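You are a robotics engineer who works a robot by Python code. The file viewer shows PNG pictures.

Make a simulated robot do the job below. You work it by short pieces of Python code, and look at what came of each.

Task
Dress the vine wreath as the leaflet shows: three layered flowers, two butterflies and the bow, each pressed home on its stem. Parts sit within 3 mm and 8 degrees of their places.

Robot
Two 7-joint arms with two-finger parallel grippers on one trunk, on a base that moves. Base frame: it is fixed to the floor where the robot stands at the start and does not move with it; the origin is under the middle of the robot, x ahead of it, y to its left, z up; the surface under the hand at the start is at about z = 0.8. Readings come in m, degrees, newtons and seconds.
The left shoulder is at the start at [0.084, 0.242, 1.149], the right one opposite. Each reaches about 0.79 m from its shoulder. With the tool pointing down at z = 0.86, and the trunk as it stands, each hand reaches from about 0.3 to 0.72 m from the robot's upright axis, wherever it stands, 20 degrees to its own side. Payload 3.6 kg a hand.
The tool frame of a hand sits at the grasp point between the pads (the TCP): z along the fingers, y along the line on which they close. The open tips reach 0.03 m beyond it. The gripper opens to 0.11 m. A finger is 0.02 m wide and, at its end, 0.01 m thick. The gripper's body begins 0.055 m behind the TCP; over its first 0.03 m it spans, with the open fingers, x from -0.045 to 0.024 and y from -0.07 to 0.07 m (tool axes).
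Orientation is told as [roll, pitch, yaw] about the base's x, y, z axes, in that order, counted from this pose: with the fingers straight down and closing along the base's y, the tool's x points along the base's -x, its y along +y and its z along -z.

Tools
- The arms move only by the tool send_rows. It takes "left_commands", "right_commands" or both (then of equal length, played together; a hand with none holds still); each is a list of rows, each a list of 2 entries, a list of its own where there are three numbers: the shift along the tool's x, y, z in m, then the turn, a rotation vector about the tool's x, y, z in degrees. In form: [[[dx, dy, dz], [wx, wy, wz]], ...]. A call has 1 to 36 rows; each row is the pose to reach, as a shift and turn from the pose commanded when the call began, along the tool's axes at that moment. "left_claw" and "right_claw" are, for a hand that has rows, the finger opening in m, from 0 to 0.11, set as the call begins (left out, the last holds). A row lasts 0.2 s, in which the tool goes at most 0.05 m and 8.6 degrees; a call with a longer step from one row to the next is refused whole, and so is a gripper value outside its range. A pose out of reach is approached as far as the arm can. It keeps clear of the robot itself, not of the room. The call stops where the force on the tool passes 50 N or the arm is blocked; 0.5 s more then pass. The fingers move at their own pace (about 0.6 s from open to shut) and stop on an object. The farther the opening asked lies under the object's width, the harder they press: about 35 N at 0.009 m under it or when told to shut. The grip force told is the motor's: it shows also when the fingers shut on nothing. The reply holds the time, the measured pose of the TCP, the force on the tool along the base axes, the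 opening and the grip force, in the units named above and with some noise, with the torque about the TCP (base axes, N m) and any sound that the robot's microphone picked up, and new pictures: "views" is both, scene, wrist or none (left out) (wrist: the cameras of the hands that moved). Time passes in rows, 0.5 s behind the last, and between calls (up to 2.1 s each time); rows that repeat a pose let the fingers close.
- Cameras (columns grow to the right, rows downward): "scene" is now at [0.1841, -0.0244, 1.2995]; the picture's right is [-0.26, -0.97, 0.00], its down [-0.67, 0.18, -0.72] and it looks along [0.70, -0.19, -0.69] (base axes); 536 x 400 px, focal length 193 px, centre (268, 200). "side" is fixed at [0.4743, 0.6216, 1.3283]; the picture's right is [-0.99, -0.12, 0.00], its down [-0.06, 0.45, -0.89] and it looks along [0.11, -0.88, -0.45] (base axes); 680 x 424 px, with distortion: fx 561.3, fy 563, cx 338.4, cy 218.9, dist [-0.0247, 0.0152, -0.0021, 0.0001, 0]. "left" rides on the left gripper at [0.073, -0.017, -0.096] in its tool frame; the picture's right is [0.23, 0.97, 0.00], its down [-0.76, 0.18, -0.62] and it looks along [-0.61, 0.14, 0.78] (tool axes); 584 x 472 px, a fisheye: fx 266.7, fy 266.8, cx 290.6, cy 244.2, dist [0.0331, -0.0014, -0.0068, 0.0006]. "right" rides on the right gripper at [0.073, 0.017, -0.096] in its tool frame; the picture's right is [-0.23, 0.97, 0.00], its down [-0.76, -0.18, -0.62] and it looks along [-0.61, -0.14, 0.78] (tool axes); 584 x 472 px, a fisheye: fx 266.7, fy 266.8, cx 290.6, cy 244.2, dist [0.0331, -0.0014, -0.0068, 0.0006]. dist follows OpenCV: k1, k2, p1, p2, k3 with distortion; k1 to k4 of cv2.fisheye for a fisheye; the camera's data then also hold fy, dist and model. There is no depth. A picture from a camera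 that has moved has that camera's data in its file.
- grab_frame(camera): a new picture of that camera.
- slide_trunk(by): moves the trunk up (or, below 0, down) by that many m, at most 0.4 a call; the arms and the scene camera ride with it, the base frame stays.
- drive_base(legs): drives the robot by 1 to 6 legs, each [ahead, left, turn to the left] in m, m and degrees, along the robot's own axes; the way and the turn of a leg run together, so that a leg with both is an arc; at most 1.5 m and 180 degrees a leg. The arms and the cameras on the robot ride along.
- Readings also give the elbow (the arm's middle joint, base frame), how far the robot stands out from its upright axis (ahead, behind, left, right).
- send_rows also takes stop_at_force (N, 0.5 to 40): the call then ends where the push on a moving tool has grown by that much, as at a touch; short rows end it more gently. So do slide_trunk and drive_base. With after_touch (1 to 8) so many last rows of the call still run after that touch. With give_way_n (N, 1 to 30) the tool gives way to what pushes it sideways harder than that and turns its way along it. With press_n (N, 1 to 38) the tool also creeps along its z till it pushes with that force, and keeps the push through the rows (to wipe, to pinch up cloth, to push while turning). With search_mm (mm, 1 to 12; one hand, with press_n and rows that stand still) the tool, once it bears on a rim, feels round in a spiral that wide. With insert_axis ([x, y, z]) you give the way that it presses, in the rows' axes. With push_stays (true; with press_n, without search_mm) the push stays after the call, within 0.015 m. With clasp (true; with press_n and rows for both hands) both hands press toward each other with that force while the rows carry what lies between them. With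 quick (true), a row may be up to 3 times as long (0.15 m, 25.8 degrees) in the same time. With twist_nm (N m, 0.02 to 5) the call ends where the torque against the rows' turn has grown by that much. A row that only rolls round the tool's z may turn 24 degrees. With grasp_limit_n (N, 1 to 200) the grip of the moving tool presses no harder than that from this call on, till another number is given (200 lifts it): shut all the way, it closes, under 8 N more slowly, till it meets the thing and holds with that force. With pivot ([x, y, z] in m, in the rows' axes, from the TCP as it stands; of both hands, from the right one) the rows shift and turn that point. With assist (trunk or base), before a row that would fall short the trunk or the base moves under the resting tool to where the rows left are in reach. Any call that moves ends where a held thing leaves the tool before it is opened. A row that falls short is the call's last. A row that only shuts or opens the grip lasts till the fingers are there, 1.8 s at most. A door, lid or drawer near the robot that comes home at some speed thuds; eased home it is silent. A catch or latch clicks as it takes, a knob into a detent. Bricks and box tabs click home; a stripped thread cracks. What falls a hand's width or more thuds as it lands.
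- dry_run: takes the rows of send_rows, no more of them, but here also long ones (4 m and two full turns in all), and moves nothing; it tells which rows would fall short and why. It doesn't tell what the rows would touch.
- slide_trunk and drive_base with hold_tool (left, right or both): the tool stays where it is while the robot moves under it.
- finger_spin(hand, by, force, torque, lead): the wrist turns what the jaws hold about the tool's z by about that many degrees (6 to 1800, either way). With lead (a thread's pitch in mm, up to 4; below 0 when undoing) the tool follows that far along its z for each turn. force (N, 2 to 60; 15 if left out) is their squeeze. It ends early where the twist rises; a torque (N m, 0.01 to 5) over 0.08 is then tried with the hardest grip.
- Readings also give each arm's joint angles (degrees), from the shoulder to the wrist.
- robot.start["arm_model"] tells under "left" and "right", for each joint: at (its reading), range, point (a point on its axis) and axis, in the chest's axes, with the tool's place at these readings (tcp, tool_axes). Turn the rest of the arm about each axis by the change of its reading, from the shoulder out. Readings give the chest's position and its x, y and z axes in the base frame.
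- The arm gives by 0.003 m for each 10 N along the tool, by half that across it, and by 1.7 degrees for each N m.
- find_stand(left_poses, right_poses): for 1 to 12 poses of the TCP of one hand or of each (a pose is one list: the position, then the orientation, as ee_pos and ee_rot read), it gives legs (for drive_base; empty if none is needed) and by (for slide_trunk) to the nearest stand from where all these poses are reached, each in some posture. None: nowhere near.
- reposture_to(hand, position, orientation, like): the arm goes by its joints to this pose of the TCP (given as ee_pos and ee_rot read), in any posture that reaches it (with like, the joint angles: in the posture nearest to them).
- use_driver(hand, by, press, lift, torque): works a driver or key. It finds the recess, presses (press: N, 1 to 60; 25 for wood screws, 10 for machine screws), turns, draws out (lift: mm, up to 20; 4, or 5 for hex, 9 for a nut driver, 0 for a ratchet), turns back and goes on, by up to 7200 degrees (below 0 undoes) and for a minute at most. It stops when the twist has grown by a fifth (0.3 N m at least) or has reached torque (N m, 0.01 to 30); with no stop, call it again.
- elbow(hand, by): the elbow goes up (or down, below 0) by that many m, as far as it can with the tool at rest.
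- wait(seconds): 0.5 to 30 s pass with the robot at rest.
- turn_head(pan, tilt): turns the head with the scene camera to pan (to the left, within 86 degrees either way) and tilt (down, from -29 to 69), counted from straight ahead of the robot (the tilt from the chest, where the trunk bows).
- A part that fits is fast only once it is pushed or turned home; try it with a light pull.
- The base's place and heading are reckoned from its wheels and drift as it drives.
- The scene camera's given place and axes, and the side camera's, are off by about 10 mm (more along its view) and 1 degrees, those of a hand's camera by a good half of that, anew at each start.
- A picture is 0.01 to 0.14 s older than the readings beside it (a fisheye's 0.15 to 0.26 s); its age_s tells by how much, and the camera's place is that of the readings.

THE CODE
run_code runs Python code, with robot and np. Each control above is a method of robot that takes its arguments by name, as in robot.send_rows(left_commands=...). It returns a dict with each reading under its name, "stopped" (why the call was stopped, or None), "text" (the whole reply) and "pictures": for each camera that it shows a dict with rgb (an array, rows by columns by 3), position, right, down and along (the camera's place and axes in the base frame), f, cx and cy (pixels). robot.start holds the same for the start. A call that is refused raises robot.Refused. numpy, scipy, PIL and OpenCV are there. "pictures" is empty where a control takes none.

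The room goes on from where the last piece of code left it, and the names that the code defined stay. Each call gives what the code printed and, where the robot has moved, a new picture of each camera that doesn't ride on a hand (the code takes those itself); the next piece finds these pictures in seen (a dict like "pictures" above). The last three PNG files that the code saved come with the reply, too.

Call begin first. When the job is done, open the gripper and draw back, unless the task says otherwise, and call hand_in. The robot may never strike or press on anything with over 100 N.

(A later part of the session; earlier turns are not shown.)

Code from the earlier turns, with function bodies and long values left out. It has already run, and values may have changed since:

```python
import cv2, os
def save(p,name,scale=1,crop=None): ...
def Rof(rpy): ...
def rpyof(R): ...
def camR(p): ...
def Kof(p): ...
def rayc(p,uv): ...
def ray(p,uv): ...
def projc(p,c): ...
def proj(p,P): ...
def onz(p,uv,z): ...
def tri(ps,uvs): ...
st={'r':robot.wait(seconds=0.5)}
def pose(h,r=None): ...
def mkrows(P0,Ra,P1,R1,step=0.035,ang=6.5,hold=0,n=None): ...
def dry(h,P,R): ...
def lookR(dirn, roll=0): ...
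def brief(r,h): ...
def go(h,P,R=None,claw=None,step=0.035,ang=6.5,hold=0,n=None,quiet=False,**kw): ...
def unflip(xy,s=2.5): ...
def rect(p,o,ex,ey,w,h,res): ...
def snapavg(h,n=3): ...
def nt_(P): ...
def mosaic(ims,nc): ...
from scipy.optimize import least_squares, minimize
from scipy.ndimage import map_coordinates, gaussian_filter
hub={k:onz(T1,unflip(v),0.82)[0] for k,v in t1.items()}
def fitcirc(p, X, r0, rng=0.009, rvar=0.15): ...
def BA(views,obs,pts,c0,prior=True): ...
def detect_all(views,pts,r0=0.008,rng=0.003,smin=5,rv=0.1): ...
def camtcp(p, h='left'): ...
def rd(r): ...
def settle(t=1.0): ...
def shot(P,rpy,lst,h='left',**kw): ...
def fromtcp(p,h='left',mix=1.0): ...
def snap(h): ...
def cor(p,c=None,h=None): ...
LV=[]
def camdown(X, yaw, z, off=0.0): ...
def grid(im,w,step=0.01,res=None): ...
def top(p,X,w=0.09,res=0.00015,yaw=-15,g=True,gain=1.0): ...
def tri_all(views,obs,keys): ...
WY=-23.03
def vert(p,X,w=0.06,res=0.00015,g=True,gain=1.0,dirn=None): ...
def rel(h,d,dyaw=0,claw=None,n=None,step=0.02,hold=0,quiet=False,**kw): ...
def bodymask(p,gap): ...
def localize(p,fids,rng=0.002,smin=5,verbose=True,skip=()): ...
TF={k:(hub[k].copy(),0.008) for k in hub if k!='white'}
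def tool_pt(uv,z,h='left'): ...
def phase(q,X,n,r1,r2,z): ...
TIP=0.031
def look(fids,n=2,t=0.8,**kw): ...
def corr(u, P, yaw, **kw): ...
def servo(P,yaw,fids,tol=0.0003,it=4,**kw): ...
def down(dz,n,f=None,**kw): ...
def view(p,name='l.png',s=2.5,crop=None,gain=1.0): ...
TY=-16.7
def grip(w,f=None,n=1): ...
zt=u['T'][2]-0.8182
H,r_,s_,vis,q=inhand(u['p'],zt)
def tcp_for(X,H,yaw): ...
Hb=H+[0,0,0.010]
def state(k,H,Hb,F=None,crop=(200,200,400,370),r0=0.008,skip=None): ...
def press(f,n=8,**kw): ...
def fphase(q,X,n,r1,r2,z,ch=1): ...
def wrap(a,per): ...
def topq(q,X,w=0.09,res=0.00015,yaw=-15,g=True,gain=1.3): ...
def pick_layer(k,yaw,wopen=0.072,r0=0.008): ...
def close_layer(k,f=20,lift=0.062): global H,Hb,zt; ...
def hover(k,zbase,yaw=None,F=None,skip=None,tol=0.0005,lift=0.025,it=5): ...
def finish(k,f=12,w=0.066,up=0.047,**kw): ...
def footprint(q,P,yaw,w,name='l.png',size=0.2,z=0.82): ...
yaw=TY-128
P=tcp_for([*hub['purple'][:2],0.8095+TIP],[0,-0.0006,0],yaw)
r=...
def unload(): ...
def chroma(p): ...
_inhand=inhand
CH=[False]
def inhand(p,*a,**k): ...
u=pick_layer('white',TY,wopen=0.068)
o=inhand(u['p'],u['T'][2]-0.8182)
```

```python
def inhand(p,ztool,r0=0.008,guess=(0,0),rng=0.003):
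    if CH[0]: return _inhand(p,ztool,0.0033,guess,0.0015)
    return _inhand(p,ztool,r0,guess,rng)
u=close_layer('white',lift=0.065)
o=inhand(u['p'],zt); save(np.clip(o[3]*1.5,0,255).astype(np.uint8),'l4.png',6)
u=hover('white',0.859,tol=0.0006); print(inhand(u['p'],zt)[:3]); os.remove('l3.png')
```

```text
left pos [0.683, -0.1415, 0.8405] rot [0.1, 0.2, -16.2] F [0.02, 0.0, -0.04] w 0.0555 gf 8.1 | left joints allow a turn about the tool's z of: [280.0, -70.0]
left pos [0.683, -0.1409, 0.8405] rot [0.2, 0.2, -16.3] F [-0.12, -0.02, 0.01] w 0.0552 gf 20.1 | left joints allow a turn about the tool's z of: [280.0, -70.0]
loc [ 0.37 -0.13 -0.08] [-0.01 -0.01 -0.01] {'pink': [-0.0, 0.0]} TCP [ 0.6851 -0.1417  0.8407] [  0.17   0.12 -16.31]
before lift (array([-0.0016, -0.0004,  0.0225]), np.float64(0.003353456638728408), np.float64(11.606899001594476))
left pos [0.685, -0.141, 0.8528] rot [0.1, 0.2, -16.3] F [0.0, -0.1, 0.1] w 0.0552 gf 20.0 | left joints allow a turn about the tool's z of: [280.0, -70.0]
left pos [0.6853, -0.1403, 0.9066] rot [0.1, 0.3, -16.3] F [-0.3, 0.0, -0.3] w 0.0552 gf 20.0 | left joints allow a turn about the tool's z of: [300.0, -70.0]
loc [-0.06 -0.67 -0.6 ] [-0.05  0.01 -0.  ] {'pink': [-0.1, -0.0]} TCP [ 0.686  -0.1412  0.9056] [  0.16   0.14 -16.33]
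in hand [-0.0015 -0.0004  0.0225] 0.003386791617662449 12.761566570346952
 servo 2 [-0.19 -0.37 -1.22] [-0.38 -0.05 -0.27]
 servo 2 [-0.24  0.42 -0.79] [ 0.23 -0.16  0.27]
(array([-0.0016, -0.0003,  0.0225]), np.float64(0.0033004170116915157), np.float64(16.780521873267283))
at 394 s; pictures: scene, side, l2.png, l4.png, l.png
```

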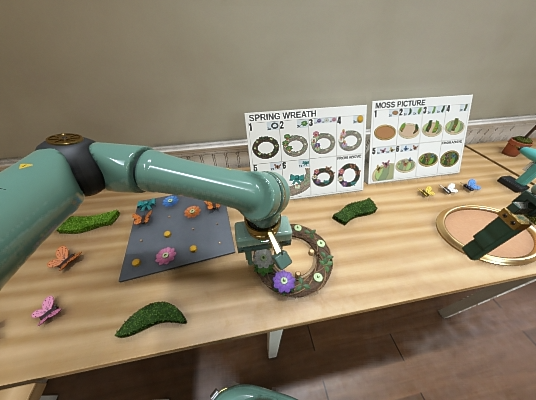

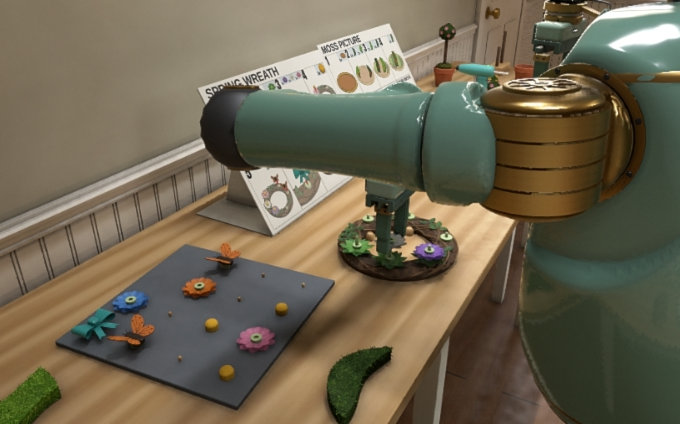

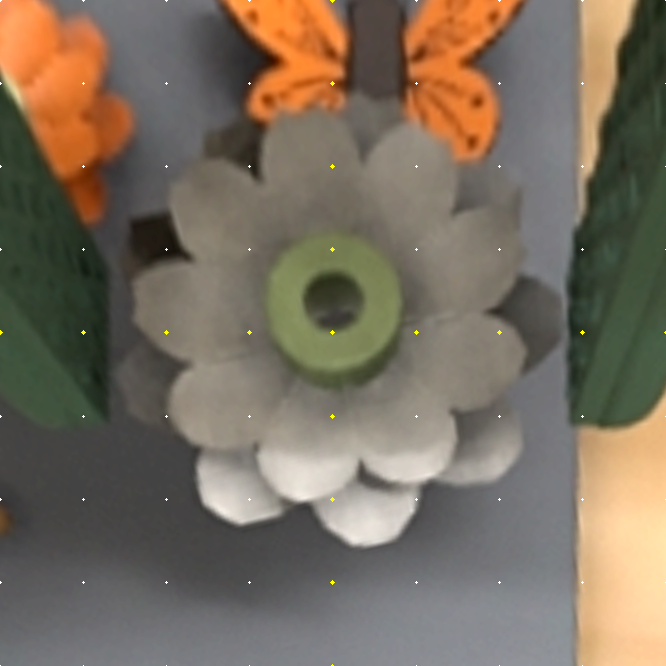

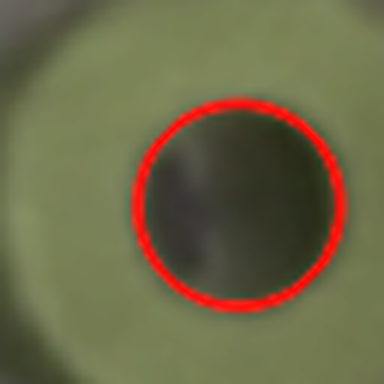

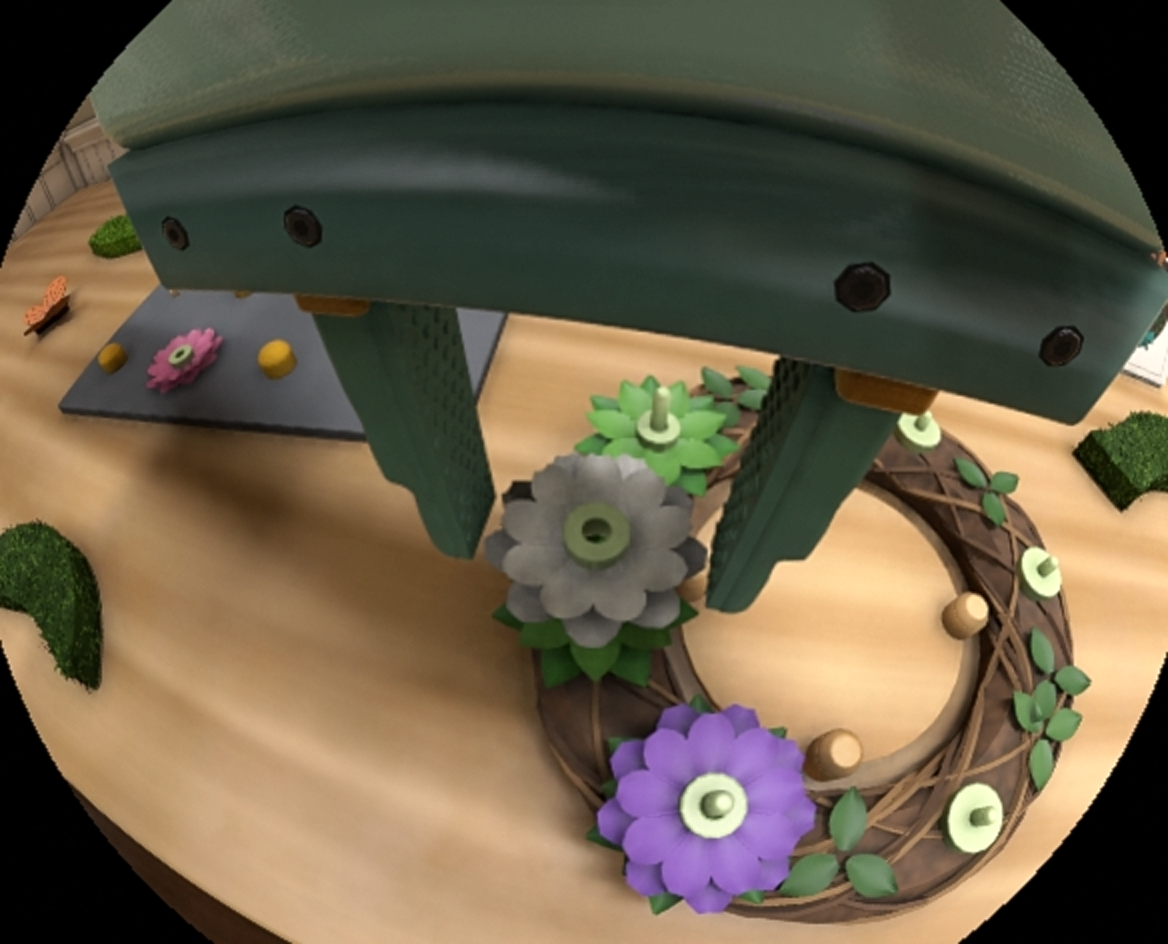

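```python
r=down(0.013,13,f=3.0); u=state('white',H,Hb)
if not r['stopped']:
    r=down(0.014,14,f=3.5); u=state('white',H,Hb)
```

```text
left pos [0.4773, -0.1867, 0.8779] rot [0.2, -0.2, -22.8] F [0.1, 0.5, -0.3] w 0.0552 gf 20.2 | left joints allow a turn about the tool's z of: [330.0, -40.0]
loc [ 0.45 -1.25  1.09] [-0.05 -0.01  0.03] {'bow': [-0.1, 0.0], 'b2': [0.0, 0.0]} TCP [ 0.4787 -0.1882  0.8794] [  0.17  -0.14 -22.76]
part base - seat (mm) [ 0.4   0.01 19.6 ] inhand [-1.55 -0.37 22.46] 3.34 F [0.1, 0.06, -0.12] w 0.0552
left pos [0.4785, -0.1888, 0.8663] rot [0.2, -0.2, -22.8] F [-0.1, 1.2, 0.9] w 0.0552 gf 20.3 STOPPED: stopped in row 14 (left hand): the force on the tool changed by as much as was asked; the commanded pose now lies on the row's line, as far along as the tool got | left joints allow a turn about the tool's z of: [330.0, -40.0] ; stopped in row 14 (left hand): the force on the tool changed by as much as was asked; the commanded pose now lies on the row's line, as far along as the tool got
loc [ 0.45 -0.34  0.75] [-0.02 -0.    0.05] {'bow': [-0.1, -0.0], 'b2': [0.1, 0.1]} TCP [ 0.4791 -0.1885  0.8673] [  0.18  -0.18 -22.75]
part base - seat (mm) [ 0.82 -0.3   7.55] inhand [-2.9  -0.2  22.46] 2.86 F [0.34, 0.4, 1.49] w 0.0552
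at 402 s; pictures: scene, side, l.png
```

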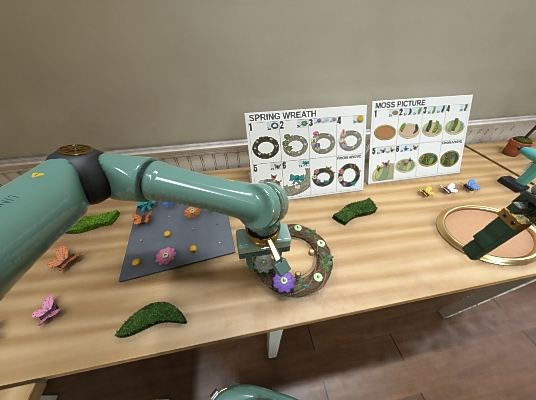

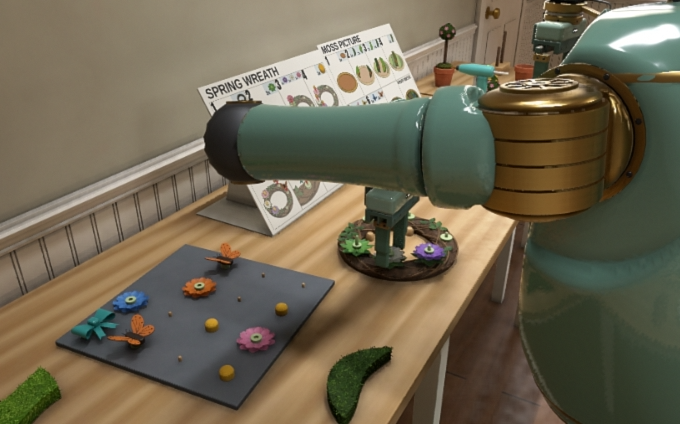

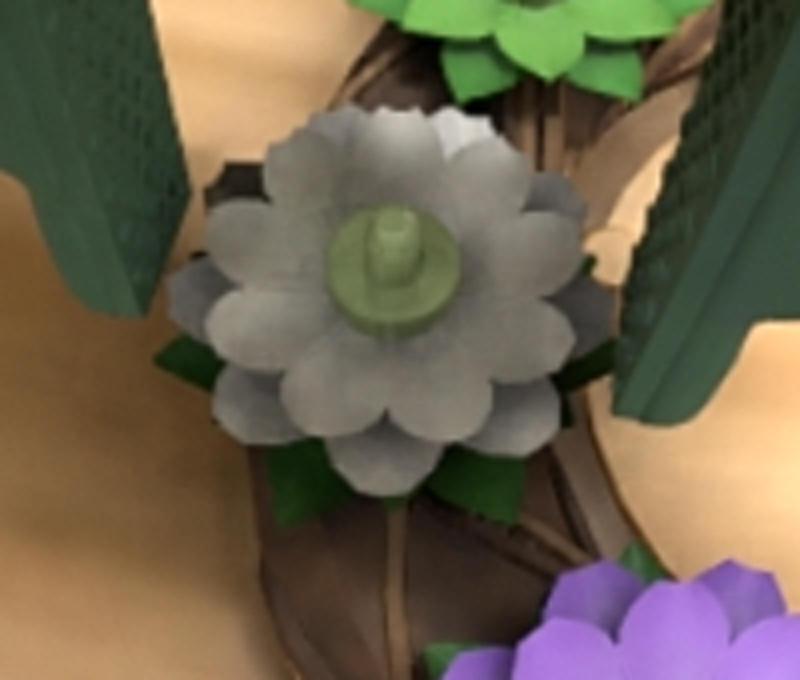

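```python
finish('white',up=0.04); CH[0]=False
go('left',[0.52,-0.16,0.92],Rof([0,0,WY]),quiet=True)
u=pick_layer('pink',TY,wopen=0.068)
assert abs(u['T'][2]-TIP-0.8095)<0.0016
u=close_layer('pink',lift=0.07)
u=hover('pink',0.859,tol=0.0006); print(inhand(u['p'],zt)[:3])
```

```text
left pos [0.478, -0.1889, 0.8662] rot [0.1, -0.1, -22.8] F [0.11, 1.58, 10.42] w 0.0552 gf 20.0 | left joints allow a turn about the tool's z of: [320.0, -40.0]
loc [ 0.51 -1.14  0.72] [-0.04 -0.01  0.02] {'bow': [-0.1, 0.1]} TCP [ 0.4786 -0.1898  0.8658] [  0.08  -0.18 -22.76]
part base - seat (mm) [ 0.31 -1.72  6.08] inhand [-2.8   0.09 22.46] 2.83 F [-0.41, 0.71, 10.92] w 0.0552
after unload [0.13, -0.22, 0.97]
left pos [0.4793, -0.1868, 0.8652] rot [0.2, -0.1, -22.8] F [-0.18, 0.0, 0.3] w 0.0661 gf 0.0 | left joints allow a turn about the tool's z of: [320.0, -40.0]
left pos [0.4781, -0.1882, 0.905] rot [0.2, -0.1, -22.8] F [-0.2, -0.6, 0.4] w 0.0661 gf 0.0 | left joints allow a turn about the tool's z of: [340.0, -40.0]
 servo 1 [-0.03 -0.58  0.29] [-0.15  0.05  0.22]
loc [-0.38  0.32 -0.23] [0.01 0.01 0.  ] {'pink': [0.0, -0.0]} TCP [0.6574 0.0212 0.841 ] [  0.22   0.07 -16.79]
tip z 0.8100187601731135 [0.02, 0.03, 0.17]
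left pos [0.6578, 0.0197, 0.8421] rot [0.2, 0.3, -16.7] F [-0.13, -0.24, 0.29] w 0.0554 gf 8.7 | left joints allow a turn about the tool's z of: [270.0, -70.0]
left pos [0.6575, 0.0198, 0.8421] rot [0.2, 0.3, -16.7] F [0.27, 0.13, 1.53] w 0.055 gf 20.8 | left joints allow a turn about the tool's z of: [270.0, -70.0]
loc [-0.58  0.38 -0.33] [0.01 0.02 0.  ] {'pink': [0.0, -0.0]} TCP [0.6569 0.0209 0.8411] [  0.25   0.23 -16.84]
before lift (array([-0.0004, -0.0004,  0.0229]), np.float64(0.007985298669375291), np.float64(11.16739006303985))
left pos [0.6575, 0.0223, 0.8519] rot [0.2, 0.2, -16.9] F [0.6, 0.3, -0.9] w 0.0547 gf 20.1 | left joints allow a turn about the tool's z of: [270.0, -70.0]
left pos [0.6564, 0.0206, 0.9118] rot [0.2, 0.2, -16.9] F [-0.4, -0.1, 0.1] w 0.0547 gf 20.3 | left joints allow a turn about the tool's z of: [280.0, -60.0]
loc [0. 0. 0.] [0. 0. 0.] {} TCP [0.6569 0.0212 0.9102] [  0.27   0.21 -16.81]
in hand [-0.0003 -0.0005  0.0229] 0.007833896866789604 10.334359381954714
 servo 2 [-0.91  0.3  -0.42] [-0.19  0.32 -0.18]
 servo 2 [ 0.37 -0.02 -0.23] [ 0.24 -0.3   0.38]
(array([-0.0005, -0.0004,  0.0229]), np.float64(0.008052604386601379), np.float64(9.951701672299672))
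at 428 s; pictures: scene, side, l2.png, l3.png, l.png
```

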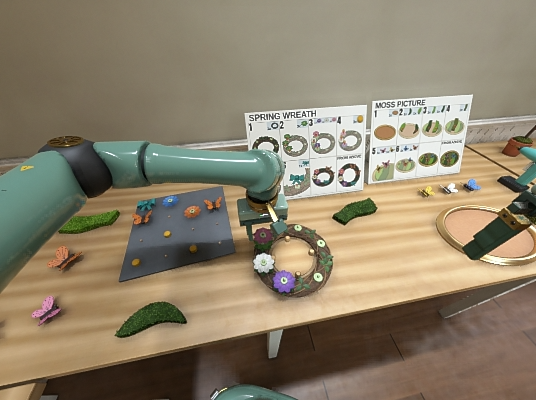

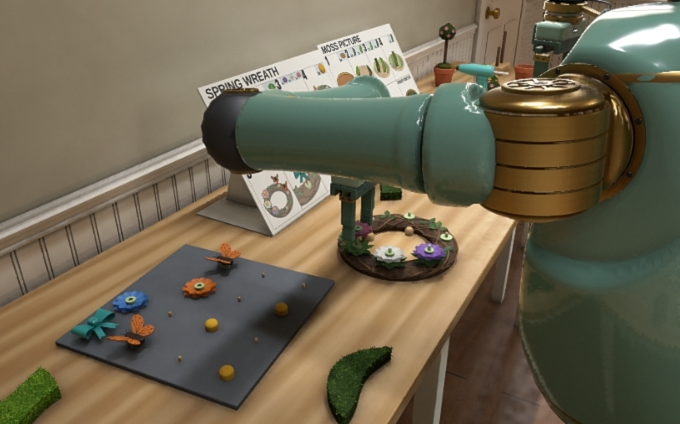

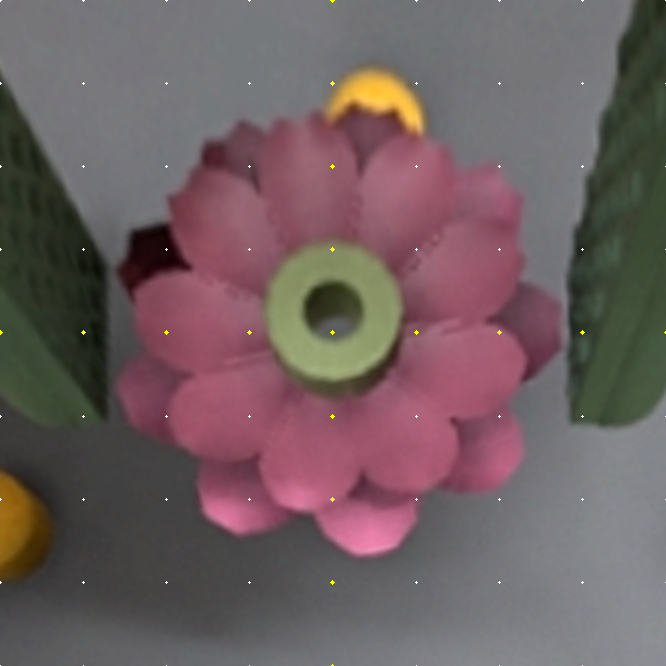

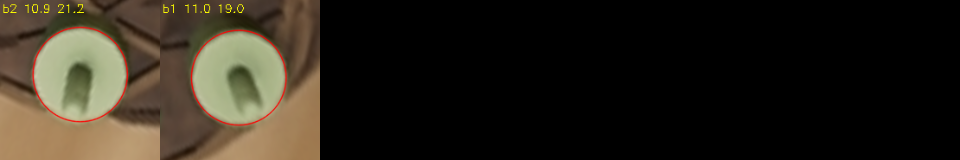

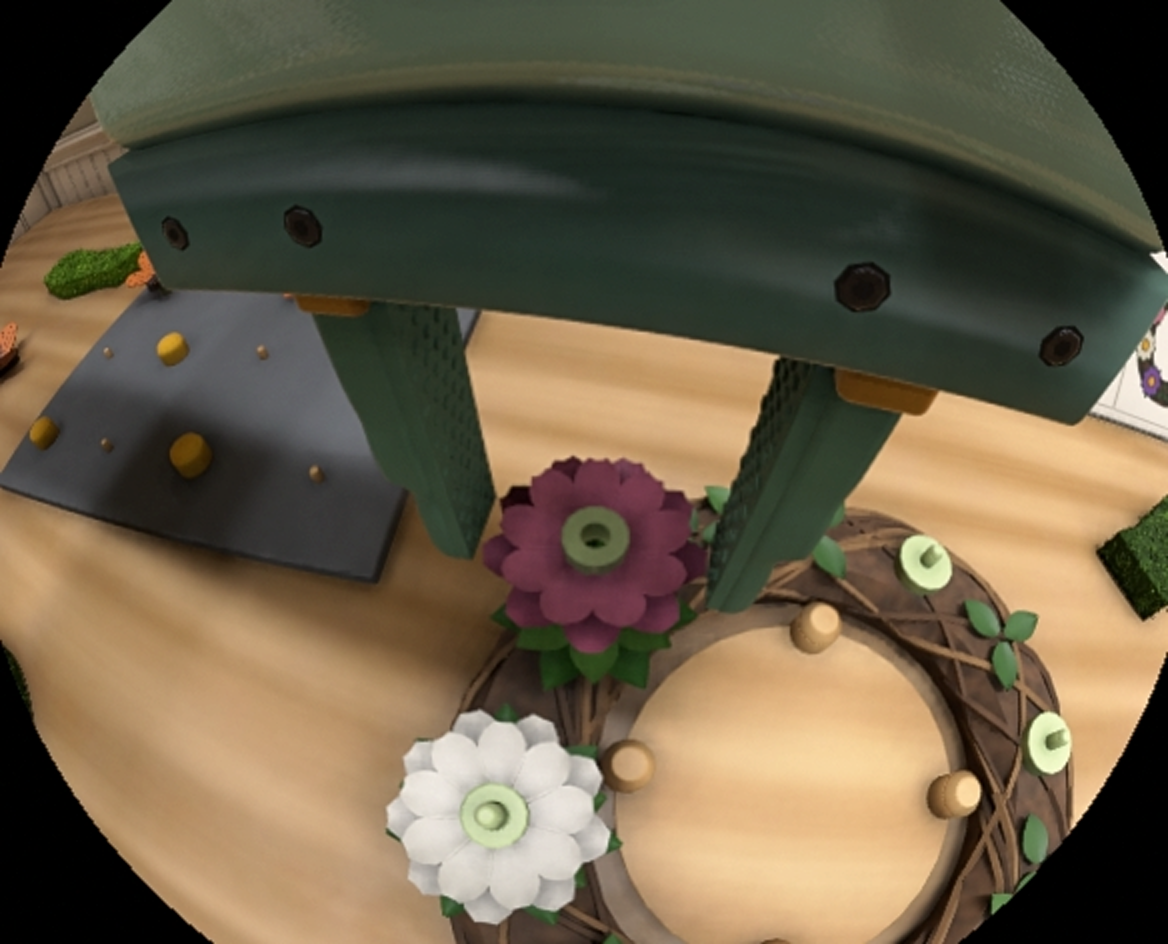

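```python
r=down(0.013,13,f=3.0); u=state('pink',H,Hb)
if not r['stopped']:
    r=down(0.014,14,f=3.5); u=state('pink',H,Hb)
```

```text
left pos [0.5355, -0.2233, 0.8771] rot [0.3, -0.2, -22.7] F [0.4, 0.2, -0.1] w 0.0547 gf 20.7 | left joints allow a turn about the tool's z of: [310.0, -50.0]
loc [ 0.46 -0.11  1.44] [-0.04  0.01  0.04] {'b2': [-0.3, 0.0], 'b1': [0.2, 0.0]} TCP [ 0.5371 -0.223   0.8791] [  0.25  -0.32 -22.7 ]
part base - seat (mm) [ 0.14 -0.4  18.93] inhand [-0.47 -0.39 22.91] 8.04 F [-0.17, -0.05, 0.11] w 0.0547
left pos [0.5353, -0.2232, 0.8658] rot [0.3, -0.2, -22.7] F [-0.6, 0.4, 0.4] w 0.0547 gf 20.3 STOPPED: stopped in row 14 (left hand): the force on the tool changed by as much as was asked; the commanded pose now lies on the row's line, as far along as the tool got | left joints allow a turn about the tool's z of: [320.0, -50.0] ; stopped in row 14 (left hand): the force on the tool changed by as much as was asked; the commanded pose now lies on the row's line, as far along as the tool got
loc [0.96 0.08 1.07] [-0.03 -0.01  0.04] {'b2': [-0.2, -0.0], 'b1': [0.2, 0.1]} TCP [ 0.5373 -0.2231  0.8674] [  0.24  -0.22 -22.65]
part base - seat (mm) [ 0.21 -0.51  7.2 ] inhand [-0.47 -0.39 22.91] 8.05 F [0.07, 0.05, 0.69] w 0.0547
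at 436 s; pictures: scene, side, l.png
```

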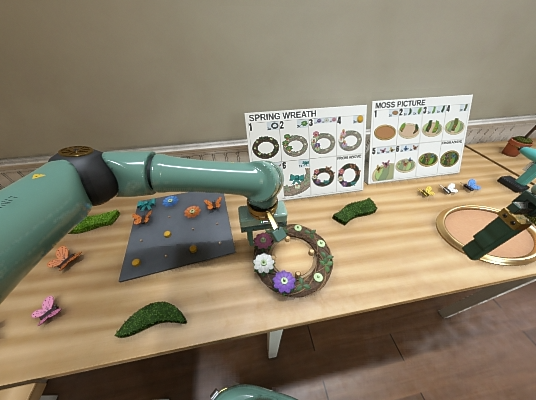

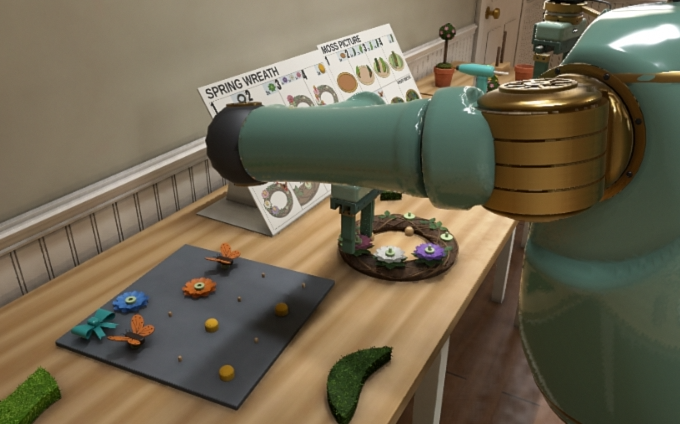

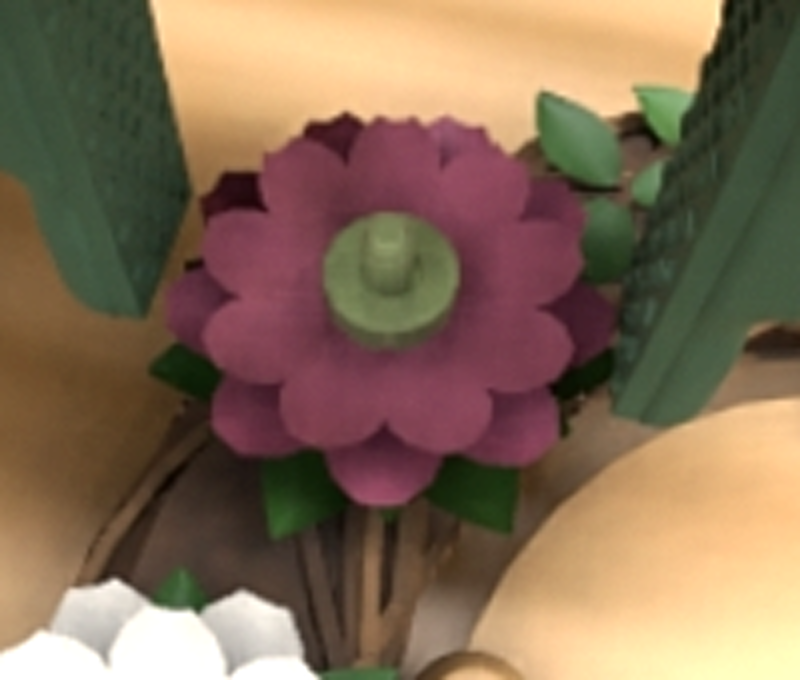

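```python
finish('pink',up=0.04)
go('left',[0.60,-0.12,0.92],Rof([0,0,TY]),claw=0.11,quiet=True)
YV=[]
for P_,o_ in [(camdown([0.66,-0.02],TY,0.89,0.0),[0,0,TY]),(camdown([0.70,0.04],TY,0.88,0.02),[0,0,TY]),([0.69,0.02,0.885],[0,0,-100]),([0.69,0.02,0.885],[0,0,-190])]:
    go('left',P_,Rof(o_),quiet=True); u=look(TF); YV.append(u)
save(mosaic([p['rgb'][::-1,::-1] for p in YV],2),'l.png',1.3)
cap={'Y1':np.array([0.6359,-0.049,0.809]),'Y2':np.array([0.728,-0.001,0.809]),'Y3':np.array([0.678,0.091,0.809])}
save(mosaic([vert(LV[0],cap['Y1']+[0,0,0.008],w=0.04,res=0.0001,gain=1.4),vert(LV[0],cap['Y2']+[0,0,0.008],w=0.04,res=0.0001,gain=1.4),topq(YV[0],cap['Y1']+[0,0,0.009],w=0.04,res=0.0001)],3),'l2.png')
```

```text
left pos [0.5351, -0.2233, 0.8656] rot [0.3, -0.4, -22.7] F [1.3, 0.98, 11.54] w 0.0547 gf 20.3 | left joints allow a turn about the tool's z of: [310.0, -50.0]
loc [ 0.61 -0.13  1.05] [-0.04  0.01  0.04] {'b2': [-0.2, 0.0], 'b1': [0.2, 0.0]} TCP [ 0.537  -0.2231  0.8674] [  0.22  -0.43 -22.66]
part base - seat (mm) [ 0.07 -0.54  7.16] inhand [-0.5  -0.37 22.91] 8.07 F [0.96, 1.87, 12.6] w 0.0547
after unload [1.3, -0.17, 3.51]
after unload [1.21, 0.03, 1.49]
left pos [0.5334, -0.2222, 0.8649] rot [0.2, -0.3, -22.7] F [0.62, 0.04, 0.26] w 0.0659 gf 0.0 | left joints allow a turn about the tool's z of: [320.0, -50.0]
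left pos [0.5346, -0.2215, 0.9064] rot [0.2, -0.3, -22.7] F [-0.1, -0.3, 0.4] w 0.0659 gf 0.1 | left joints allow a turn about the tool's z of: [320.0, -70.0]
loc [ 0.07 -0.22  0.16] [-0.01 -0.01 -0.  ] {'orange': [-0.0, 0.0]} TCP [ 0.722  -0.0249  0.8899] [  0.01  -0.11 -16.87]
loc [0. 0. 0.] [0. 0. 0.] {} TCP [0.7429 0.0405 0.8785] [ -0.    -0.08 -16.8 ]
loc [ 0.34 -0.12 -0.22] [-0.01  0.01  0.02] {'orange': [0.2, 0.1], 'blue': [-0.1, -0.1]} TCP [0.6906 0.0168 0.8869] [  0.01  -0.15 -99.67]
loc [ 0.07  0.08 -0.05] [ 0. -0.  0.] {'orange': [-0.0, -0.0]} TCP [0.6902 0.0213 0.8847] [  0.2   -0.04 170.16]
at 457 s; pictures: scene, side, l.png, l2.png
```

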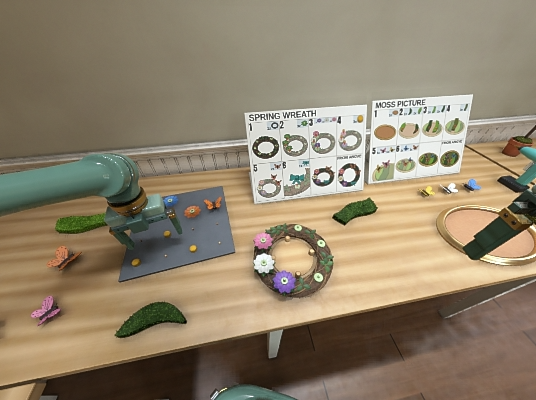

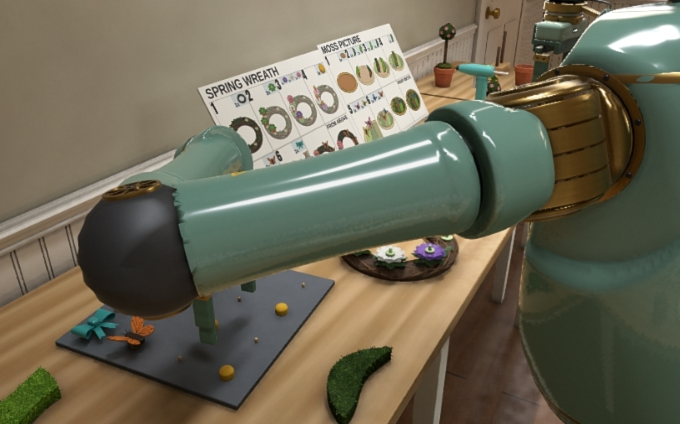

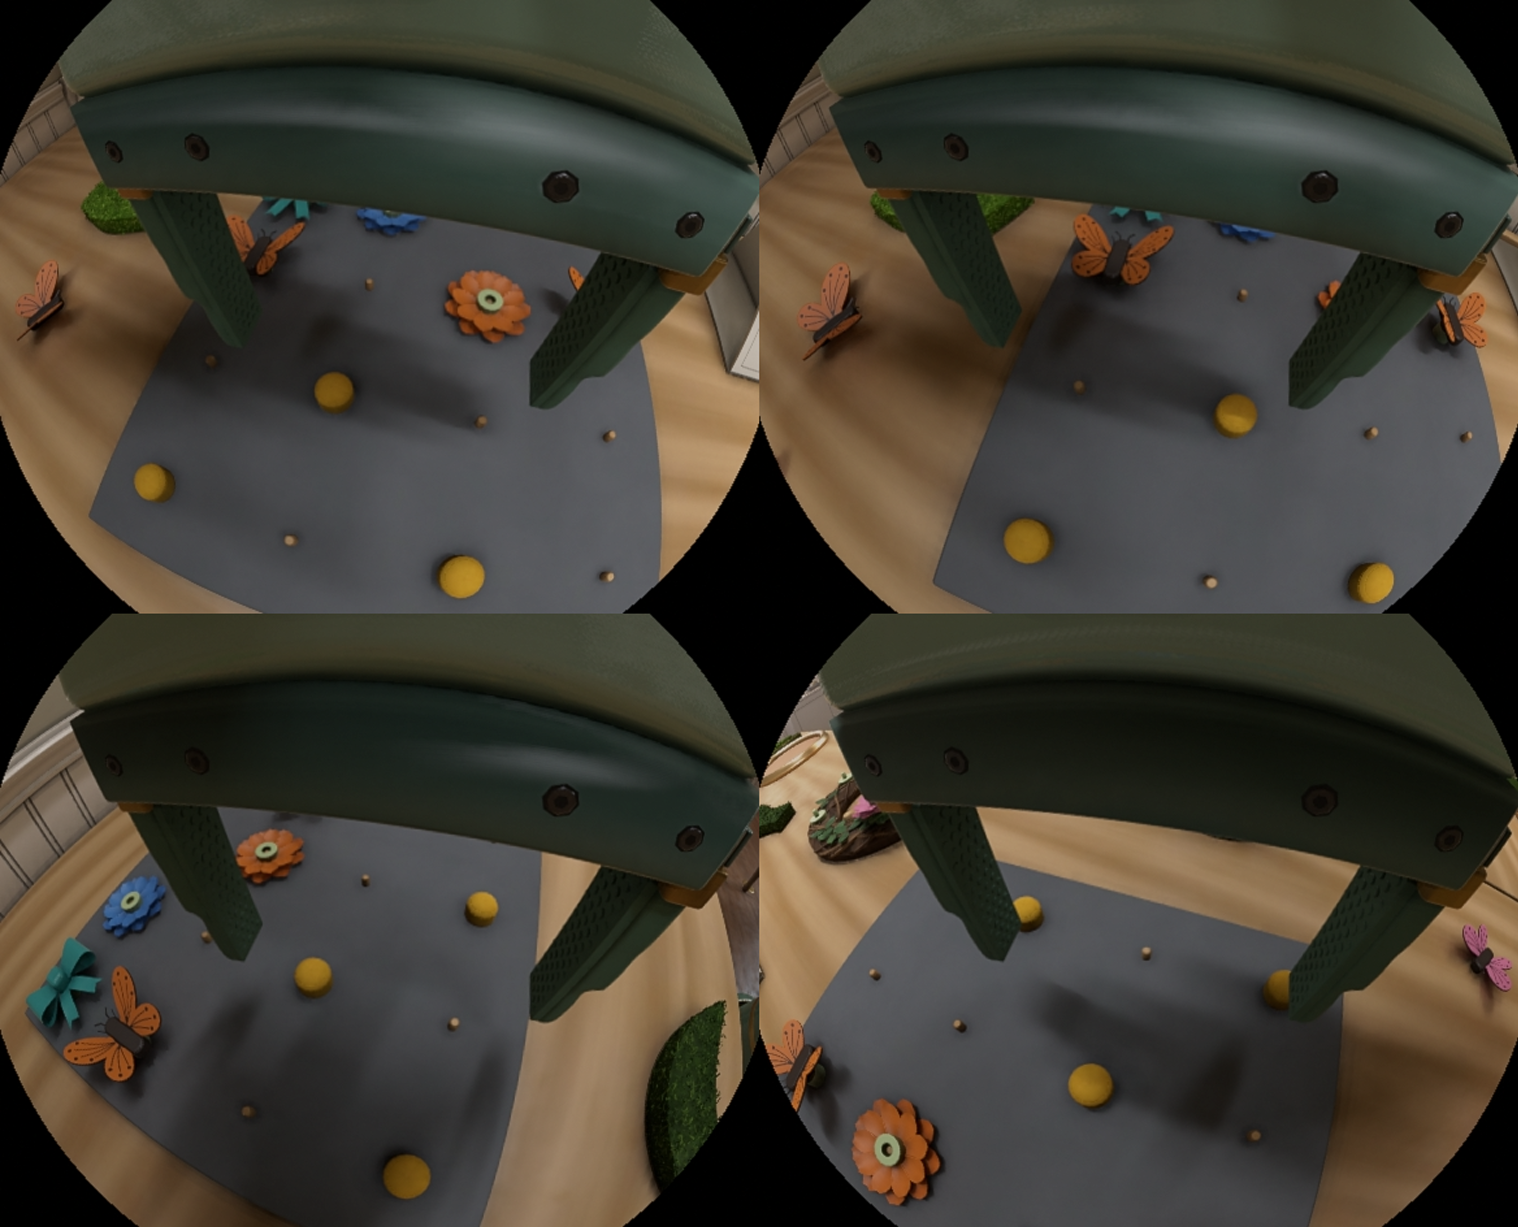

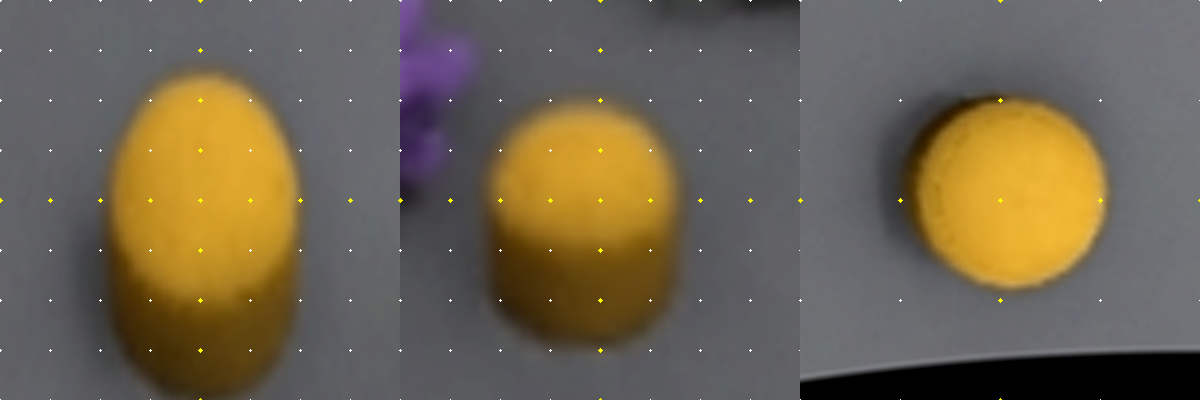

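```python
def cap_pts(X,sh,R=np.eye(3)):
    r,h1,h2=sh; th=np.linspace(0,2*np.pi,72,endpoint=False); L=[(r,0)]+[(r*np.cos(a),h1+h2*np.sin(a)) for a in np.radians([0,12,24,36,48,60,75])]
    return np.concatenate([np.c_[a*np.cos(th),a*np.sin(th),np.full(72,z)] for a,z in L])@R.T+X
def cap_contour(q,X,half=32,S=6):
    uv=proj(q,np.array(X)+[0,0,0.008])[0]; x0,y0=int(uv[0])-half,int(uv[1])-half
    a=cv2.copyMakeBorder(q['rgb'],64,64,64,64,cv2.BORDER_CONSTANT)[y0+64:y0+64+2*half,x0+64:x0+64+2*half].astype(np.float32)
    a=cv2.resize(a,None,fx=S,fy=S,interpolation=cv2.INTER_CUBIC).clip(0,255)
    c=(a[...,0]-a[...,2])/(a[...,0]+a[...,2]+6); m=((c>0.42)&(a[...,0]>a[...,1]*1.08)&(a[...,1]>a[...,0]*0.55)).astype(np.uint8)
    n,lab=cv2.connectedComponents(m); l=lab[half*S,half*S]
    if l==0: return None,None
    ct=max(cv2.findContours((lab==l).astype(np.uint8),cv2.RETR_EXTERNAL,cv2.CHAIN_APPROX_NONE)[0],key=len)[:,0][::4]
    return (ct+.5)/S-.5+[x0,y0],(a.astype(np.uint8),x0,y0,S)
from scipy.spatial import ConvexHull
def sil_res(q,pts,ct):
    h=ConvexHull(proj(q,pts)); return (ct@h.equations[:,:2].T+h.equations[:,2]).max(1)
def cap_vis(q,X,sh,ct,info):
    a,x0,y0,S=info; a=np.clip(a*1.4,0,255).astype(np.uint8); uv=proj(q,cap_pts(X,sh)); hv=uv[ConvexHull(uv).vertices]
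    cv2.polylines(a,[(((hv-[x0,y0]+.5)*S-.5)*16).astype(np.int32)],True,(0,0,255),1,cv2.LINE_AA,4)
    for c in ct[::3]: cv2.circle(a,tuple(np.round((c-[x0,y0]+.5)*S-.5).astype(int).tolist()),1,(255,0,0),-1)
    return a
use=[(YV[0],'Y1'),(YV[0],'Y2'),(YV[0],'Y3'),(YV[1],'Y1'),(YV[1],'Y2'),(YV[1],'Y3'),(YV[2],'Y1'),(YV[2],'Y2'),(YV[2],'Y3'),(YV[3],'Y2'),(cor(LV[0]),'Y1'),(cor(LV[0]),'Y2')]
D=[(q,k,*cap_contour(q,cap[k])) for q,k in use]; ks=list(cap)
def f(x): return np.concatenate([sil_res(q,cap_pts([*x[3+2*ks.index(k):5+2*ks.index(k)],0.809]+np.r_[x[9+2*i:11+2*i],0],x[:3]),ct) for i,(q,k,ct,_) in enumerate(D)]+[x[9:]/0.0005*1.0])
o=least_squares(f,np.r_[0.0092,0.010,0.005,np.concatenate([cap[k][:2] for k in ks]),np.zeros(2*len(D))],x_scale=0.001,diff_step=None,loss='soft_l1',f_scale=0.5)
SH=o.x[:3]; print(SH,o.x[3:9],(o.x[9:]*1e3).round(2),np.std(o.fun))
for j,k in enumerate(ks): cap[k][:2]=o.x[3+2*j:5+2*j]
save(mosaic([cap_vis(q,cap[k]+np.r_[o.x[9+2*i:11+2*i],0],SH,ct,info) for i,(q,k,ct,info) in enumerate(D)],4),'l.png',0.9)
```

```text
[0.0093 0.0067 0.0063] [ 0.6359 -0.0503  0.7282 -0.0003  0.6782  0.0922] [ 0.23 -0.15  1.02 -0.1   0.72  0.62 -0.22  0.16 -0.23 -0.04 -0.26 -0.01 -0.94 -1.   -0.08 -0.76 -0.06 -0.48 -0.88  0.15  0.8   0.79  1.38  1.21] 0.3649303482494785
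at 457 s; pictures: l.png
```

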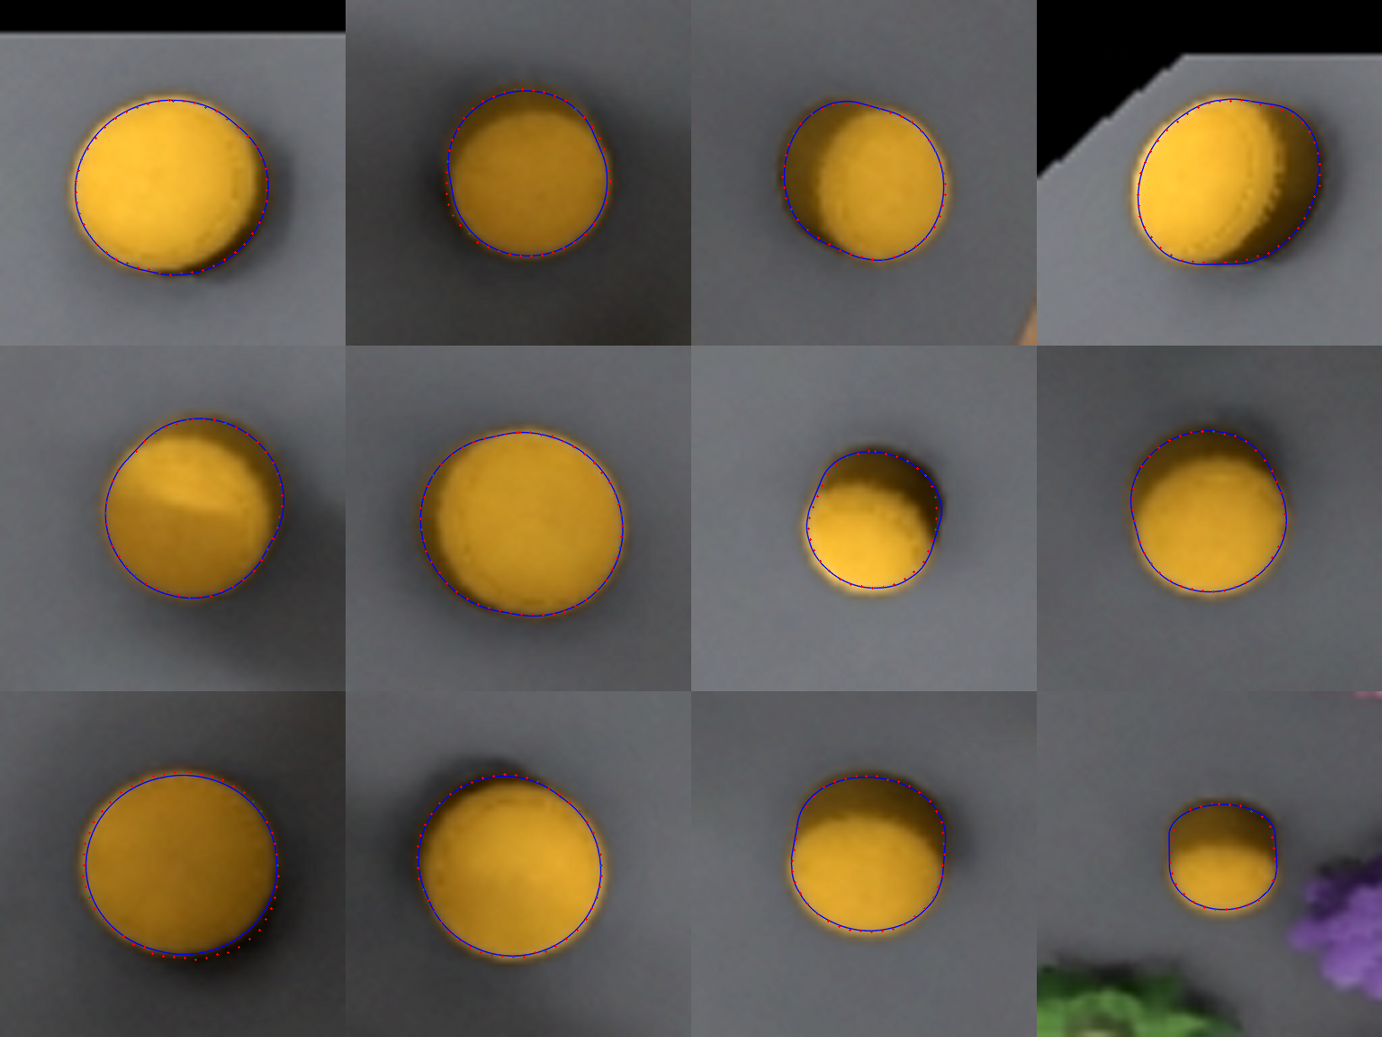

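```python
def cap_edges(q,X,sh,span=4.0):
    uv=proj(q,cap_pts(X,sh)); hv=uv[ConvexHull(uv).vertices]; c=hv.mean(0); eq=ConvexHull(uv).equations
    a=q['rgb'].astype(float); d=gaussian_filter(a[...,0]-a[...,2],0.4); out=[]
    for th in np.linspace(0,2*np.pi,72,endpoint=False):
        v=np.array([np.cos(th),np.sin(th)]); den=eq[:,:2]@v; t0=np.min(-(eq[:,:2]@c+eq[:,2])[den>1e-9]/den[den>1e-9])
        ts=t0+np.arange(-span,span+.01,0.1); P=c+ts[:,None]*v; s=map_coordinates(d,[P[:,1],P[:,0]],order=3,mode='nearest')
        g=-np.gradient(s)/np.sqrt(np.maximum(s,0)+25); 
        pk=[i for i in range(3,len(g)-3) if g[i]>=g[i-1] and g[i]>=g[i+1] and g[i]>0.4*g.max()]
        if pk: out.append(P[pk[-1]])
    return np.array(out)
def cap_fit(q,X,sh=None,it=3):
    sh=SH if sh is None else sh; X=np.array(X,float)
    ct,info=cap_contour(q,X,half=40); o=least_squares(lambda v:sil_res(q,cap_pts([*v,X[2]],sh),ct),X[:2],x_scale=0.001,loss='soft_l1',f_scale=0.5); X[:2]=o.x
    for i in range(it):
        ct=cap_edges(q,X,sh,3.0); o=least_squares(lambda v:sil_res(q,cap_pts([*v,X[2]],sh),ct),X[:2],x_scale=0.001,loss='cauchy',f_scale=0.4); X[:2]=o.x
    return X,ct,info,np.median(o.fun),np.median(np.abs(o.fun))
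SH=np.array([0.0095,0.0095,0.0047])
D=[]
for q,k in use:
    X,ct,info,m,s=cap_fit(q,cap[k]); D.append((q,k,ct,info)); print(k,X,round(m,2),round(s,2))
o=least_squares(f,np.r_[SH,np.concatenate([cap[k][:2] for k in ks]),np.zeros(2*len(D))],x_scale=0.001,loss='soft_l1',f_scale=0.3)
print(o.x[:9],(o.x[9:]*1e3).round(2),np.std(o.fun))
save(mosaic([cap_vis(q,np.r_[o.x[3+2*ks.index(k):5+2*ks.index(k)]+o.x[9+2*i:11+2*i],0.809],o.x[:3],ct,info) for i,(q,k,ct,info) in enumerate(D)],4),'l.png',0.75)
go('left',[0.66,-0.02,0.90],Rof([0,0,-100]),quiet=True)
P=tcp_for([*cap['Y1'][:2],0.811+TIP],[0,-0.0005,0],TY)
go('left',P+[0,0,0.04],Rof([0,0,TY]),claw=0.034,quiet=True); settle(0.6); go('left',P+[0,0,0.018],Rof([0,0,TY]),quiet=True)
u=look(TF); X,ct,info,m,s=cap_fit(u,cap['Y1']); print(X,m,s); view(u['p'],'l2.png',s=2,gain=1.3)
```

```text
Y1 [ 0.6362 -0.0503  0.809 ] -0.19 0.2
Y2 [ 0.7284 -0.0005  0.809 ] -0.19 0.21
Y3 [0.6786 0.0921 0.809 ] -0.1 0.19
Y1 [ 0.6359 -0.0495  0.809 ] -0.29 0.29
Y2 [0.7273 0.0001 0.809 ] -0.29 0.29
Y3 [0.6778 0.0917 0.809 ] -0.2 0.21
Y1 [ 0.6352 -0.0506  0.809 ] 0.0 0.11
Y2 [ 0.7277 -0.0006  0.809 ] -0.1 0.15
Y3 [0.678  0.0917 0.809 ] 0.1 0.1
Y2 [ 0.7275 -0.0001  0.809 ] 0.0 0.1
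Y1 [ 0.6359 -0.0493  0.809 ] -0.1 0.2
Y2 [0.7285 0.0007 0.809 ] 0.01 0.15
[ 0.0096  0.0081  0.007   0.6359 -0.0501  0.7278 -0.0003  0.6779  0.0919] [ 0.18 -0.36  0.74 -0.17  0.7   0.38 -0.11  0.36 -0.34  0.13 -0.16 -0.04 -0.8  -0.7  -0.01 -0.5  -0.04 -0.14 -0.48  0.01  0.19  0.68  0.71  0.95] 0.2892604227121201
loc [0. 0. 0.] [0. 0. 0.] {} TCP [ 0.6381 -0.0495  0.8606] [  0.21   0.1  -16.89]
[ 0.6362 -0.0503  0.809 ] -0.0008774929761585781 0.19591791388015167
at 465 s; pictures: scene, side, l.png, l2.png
```

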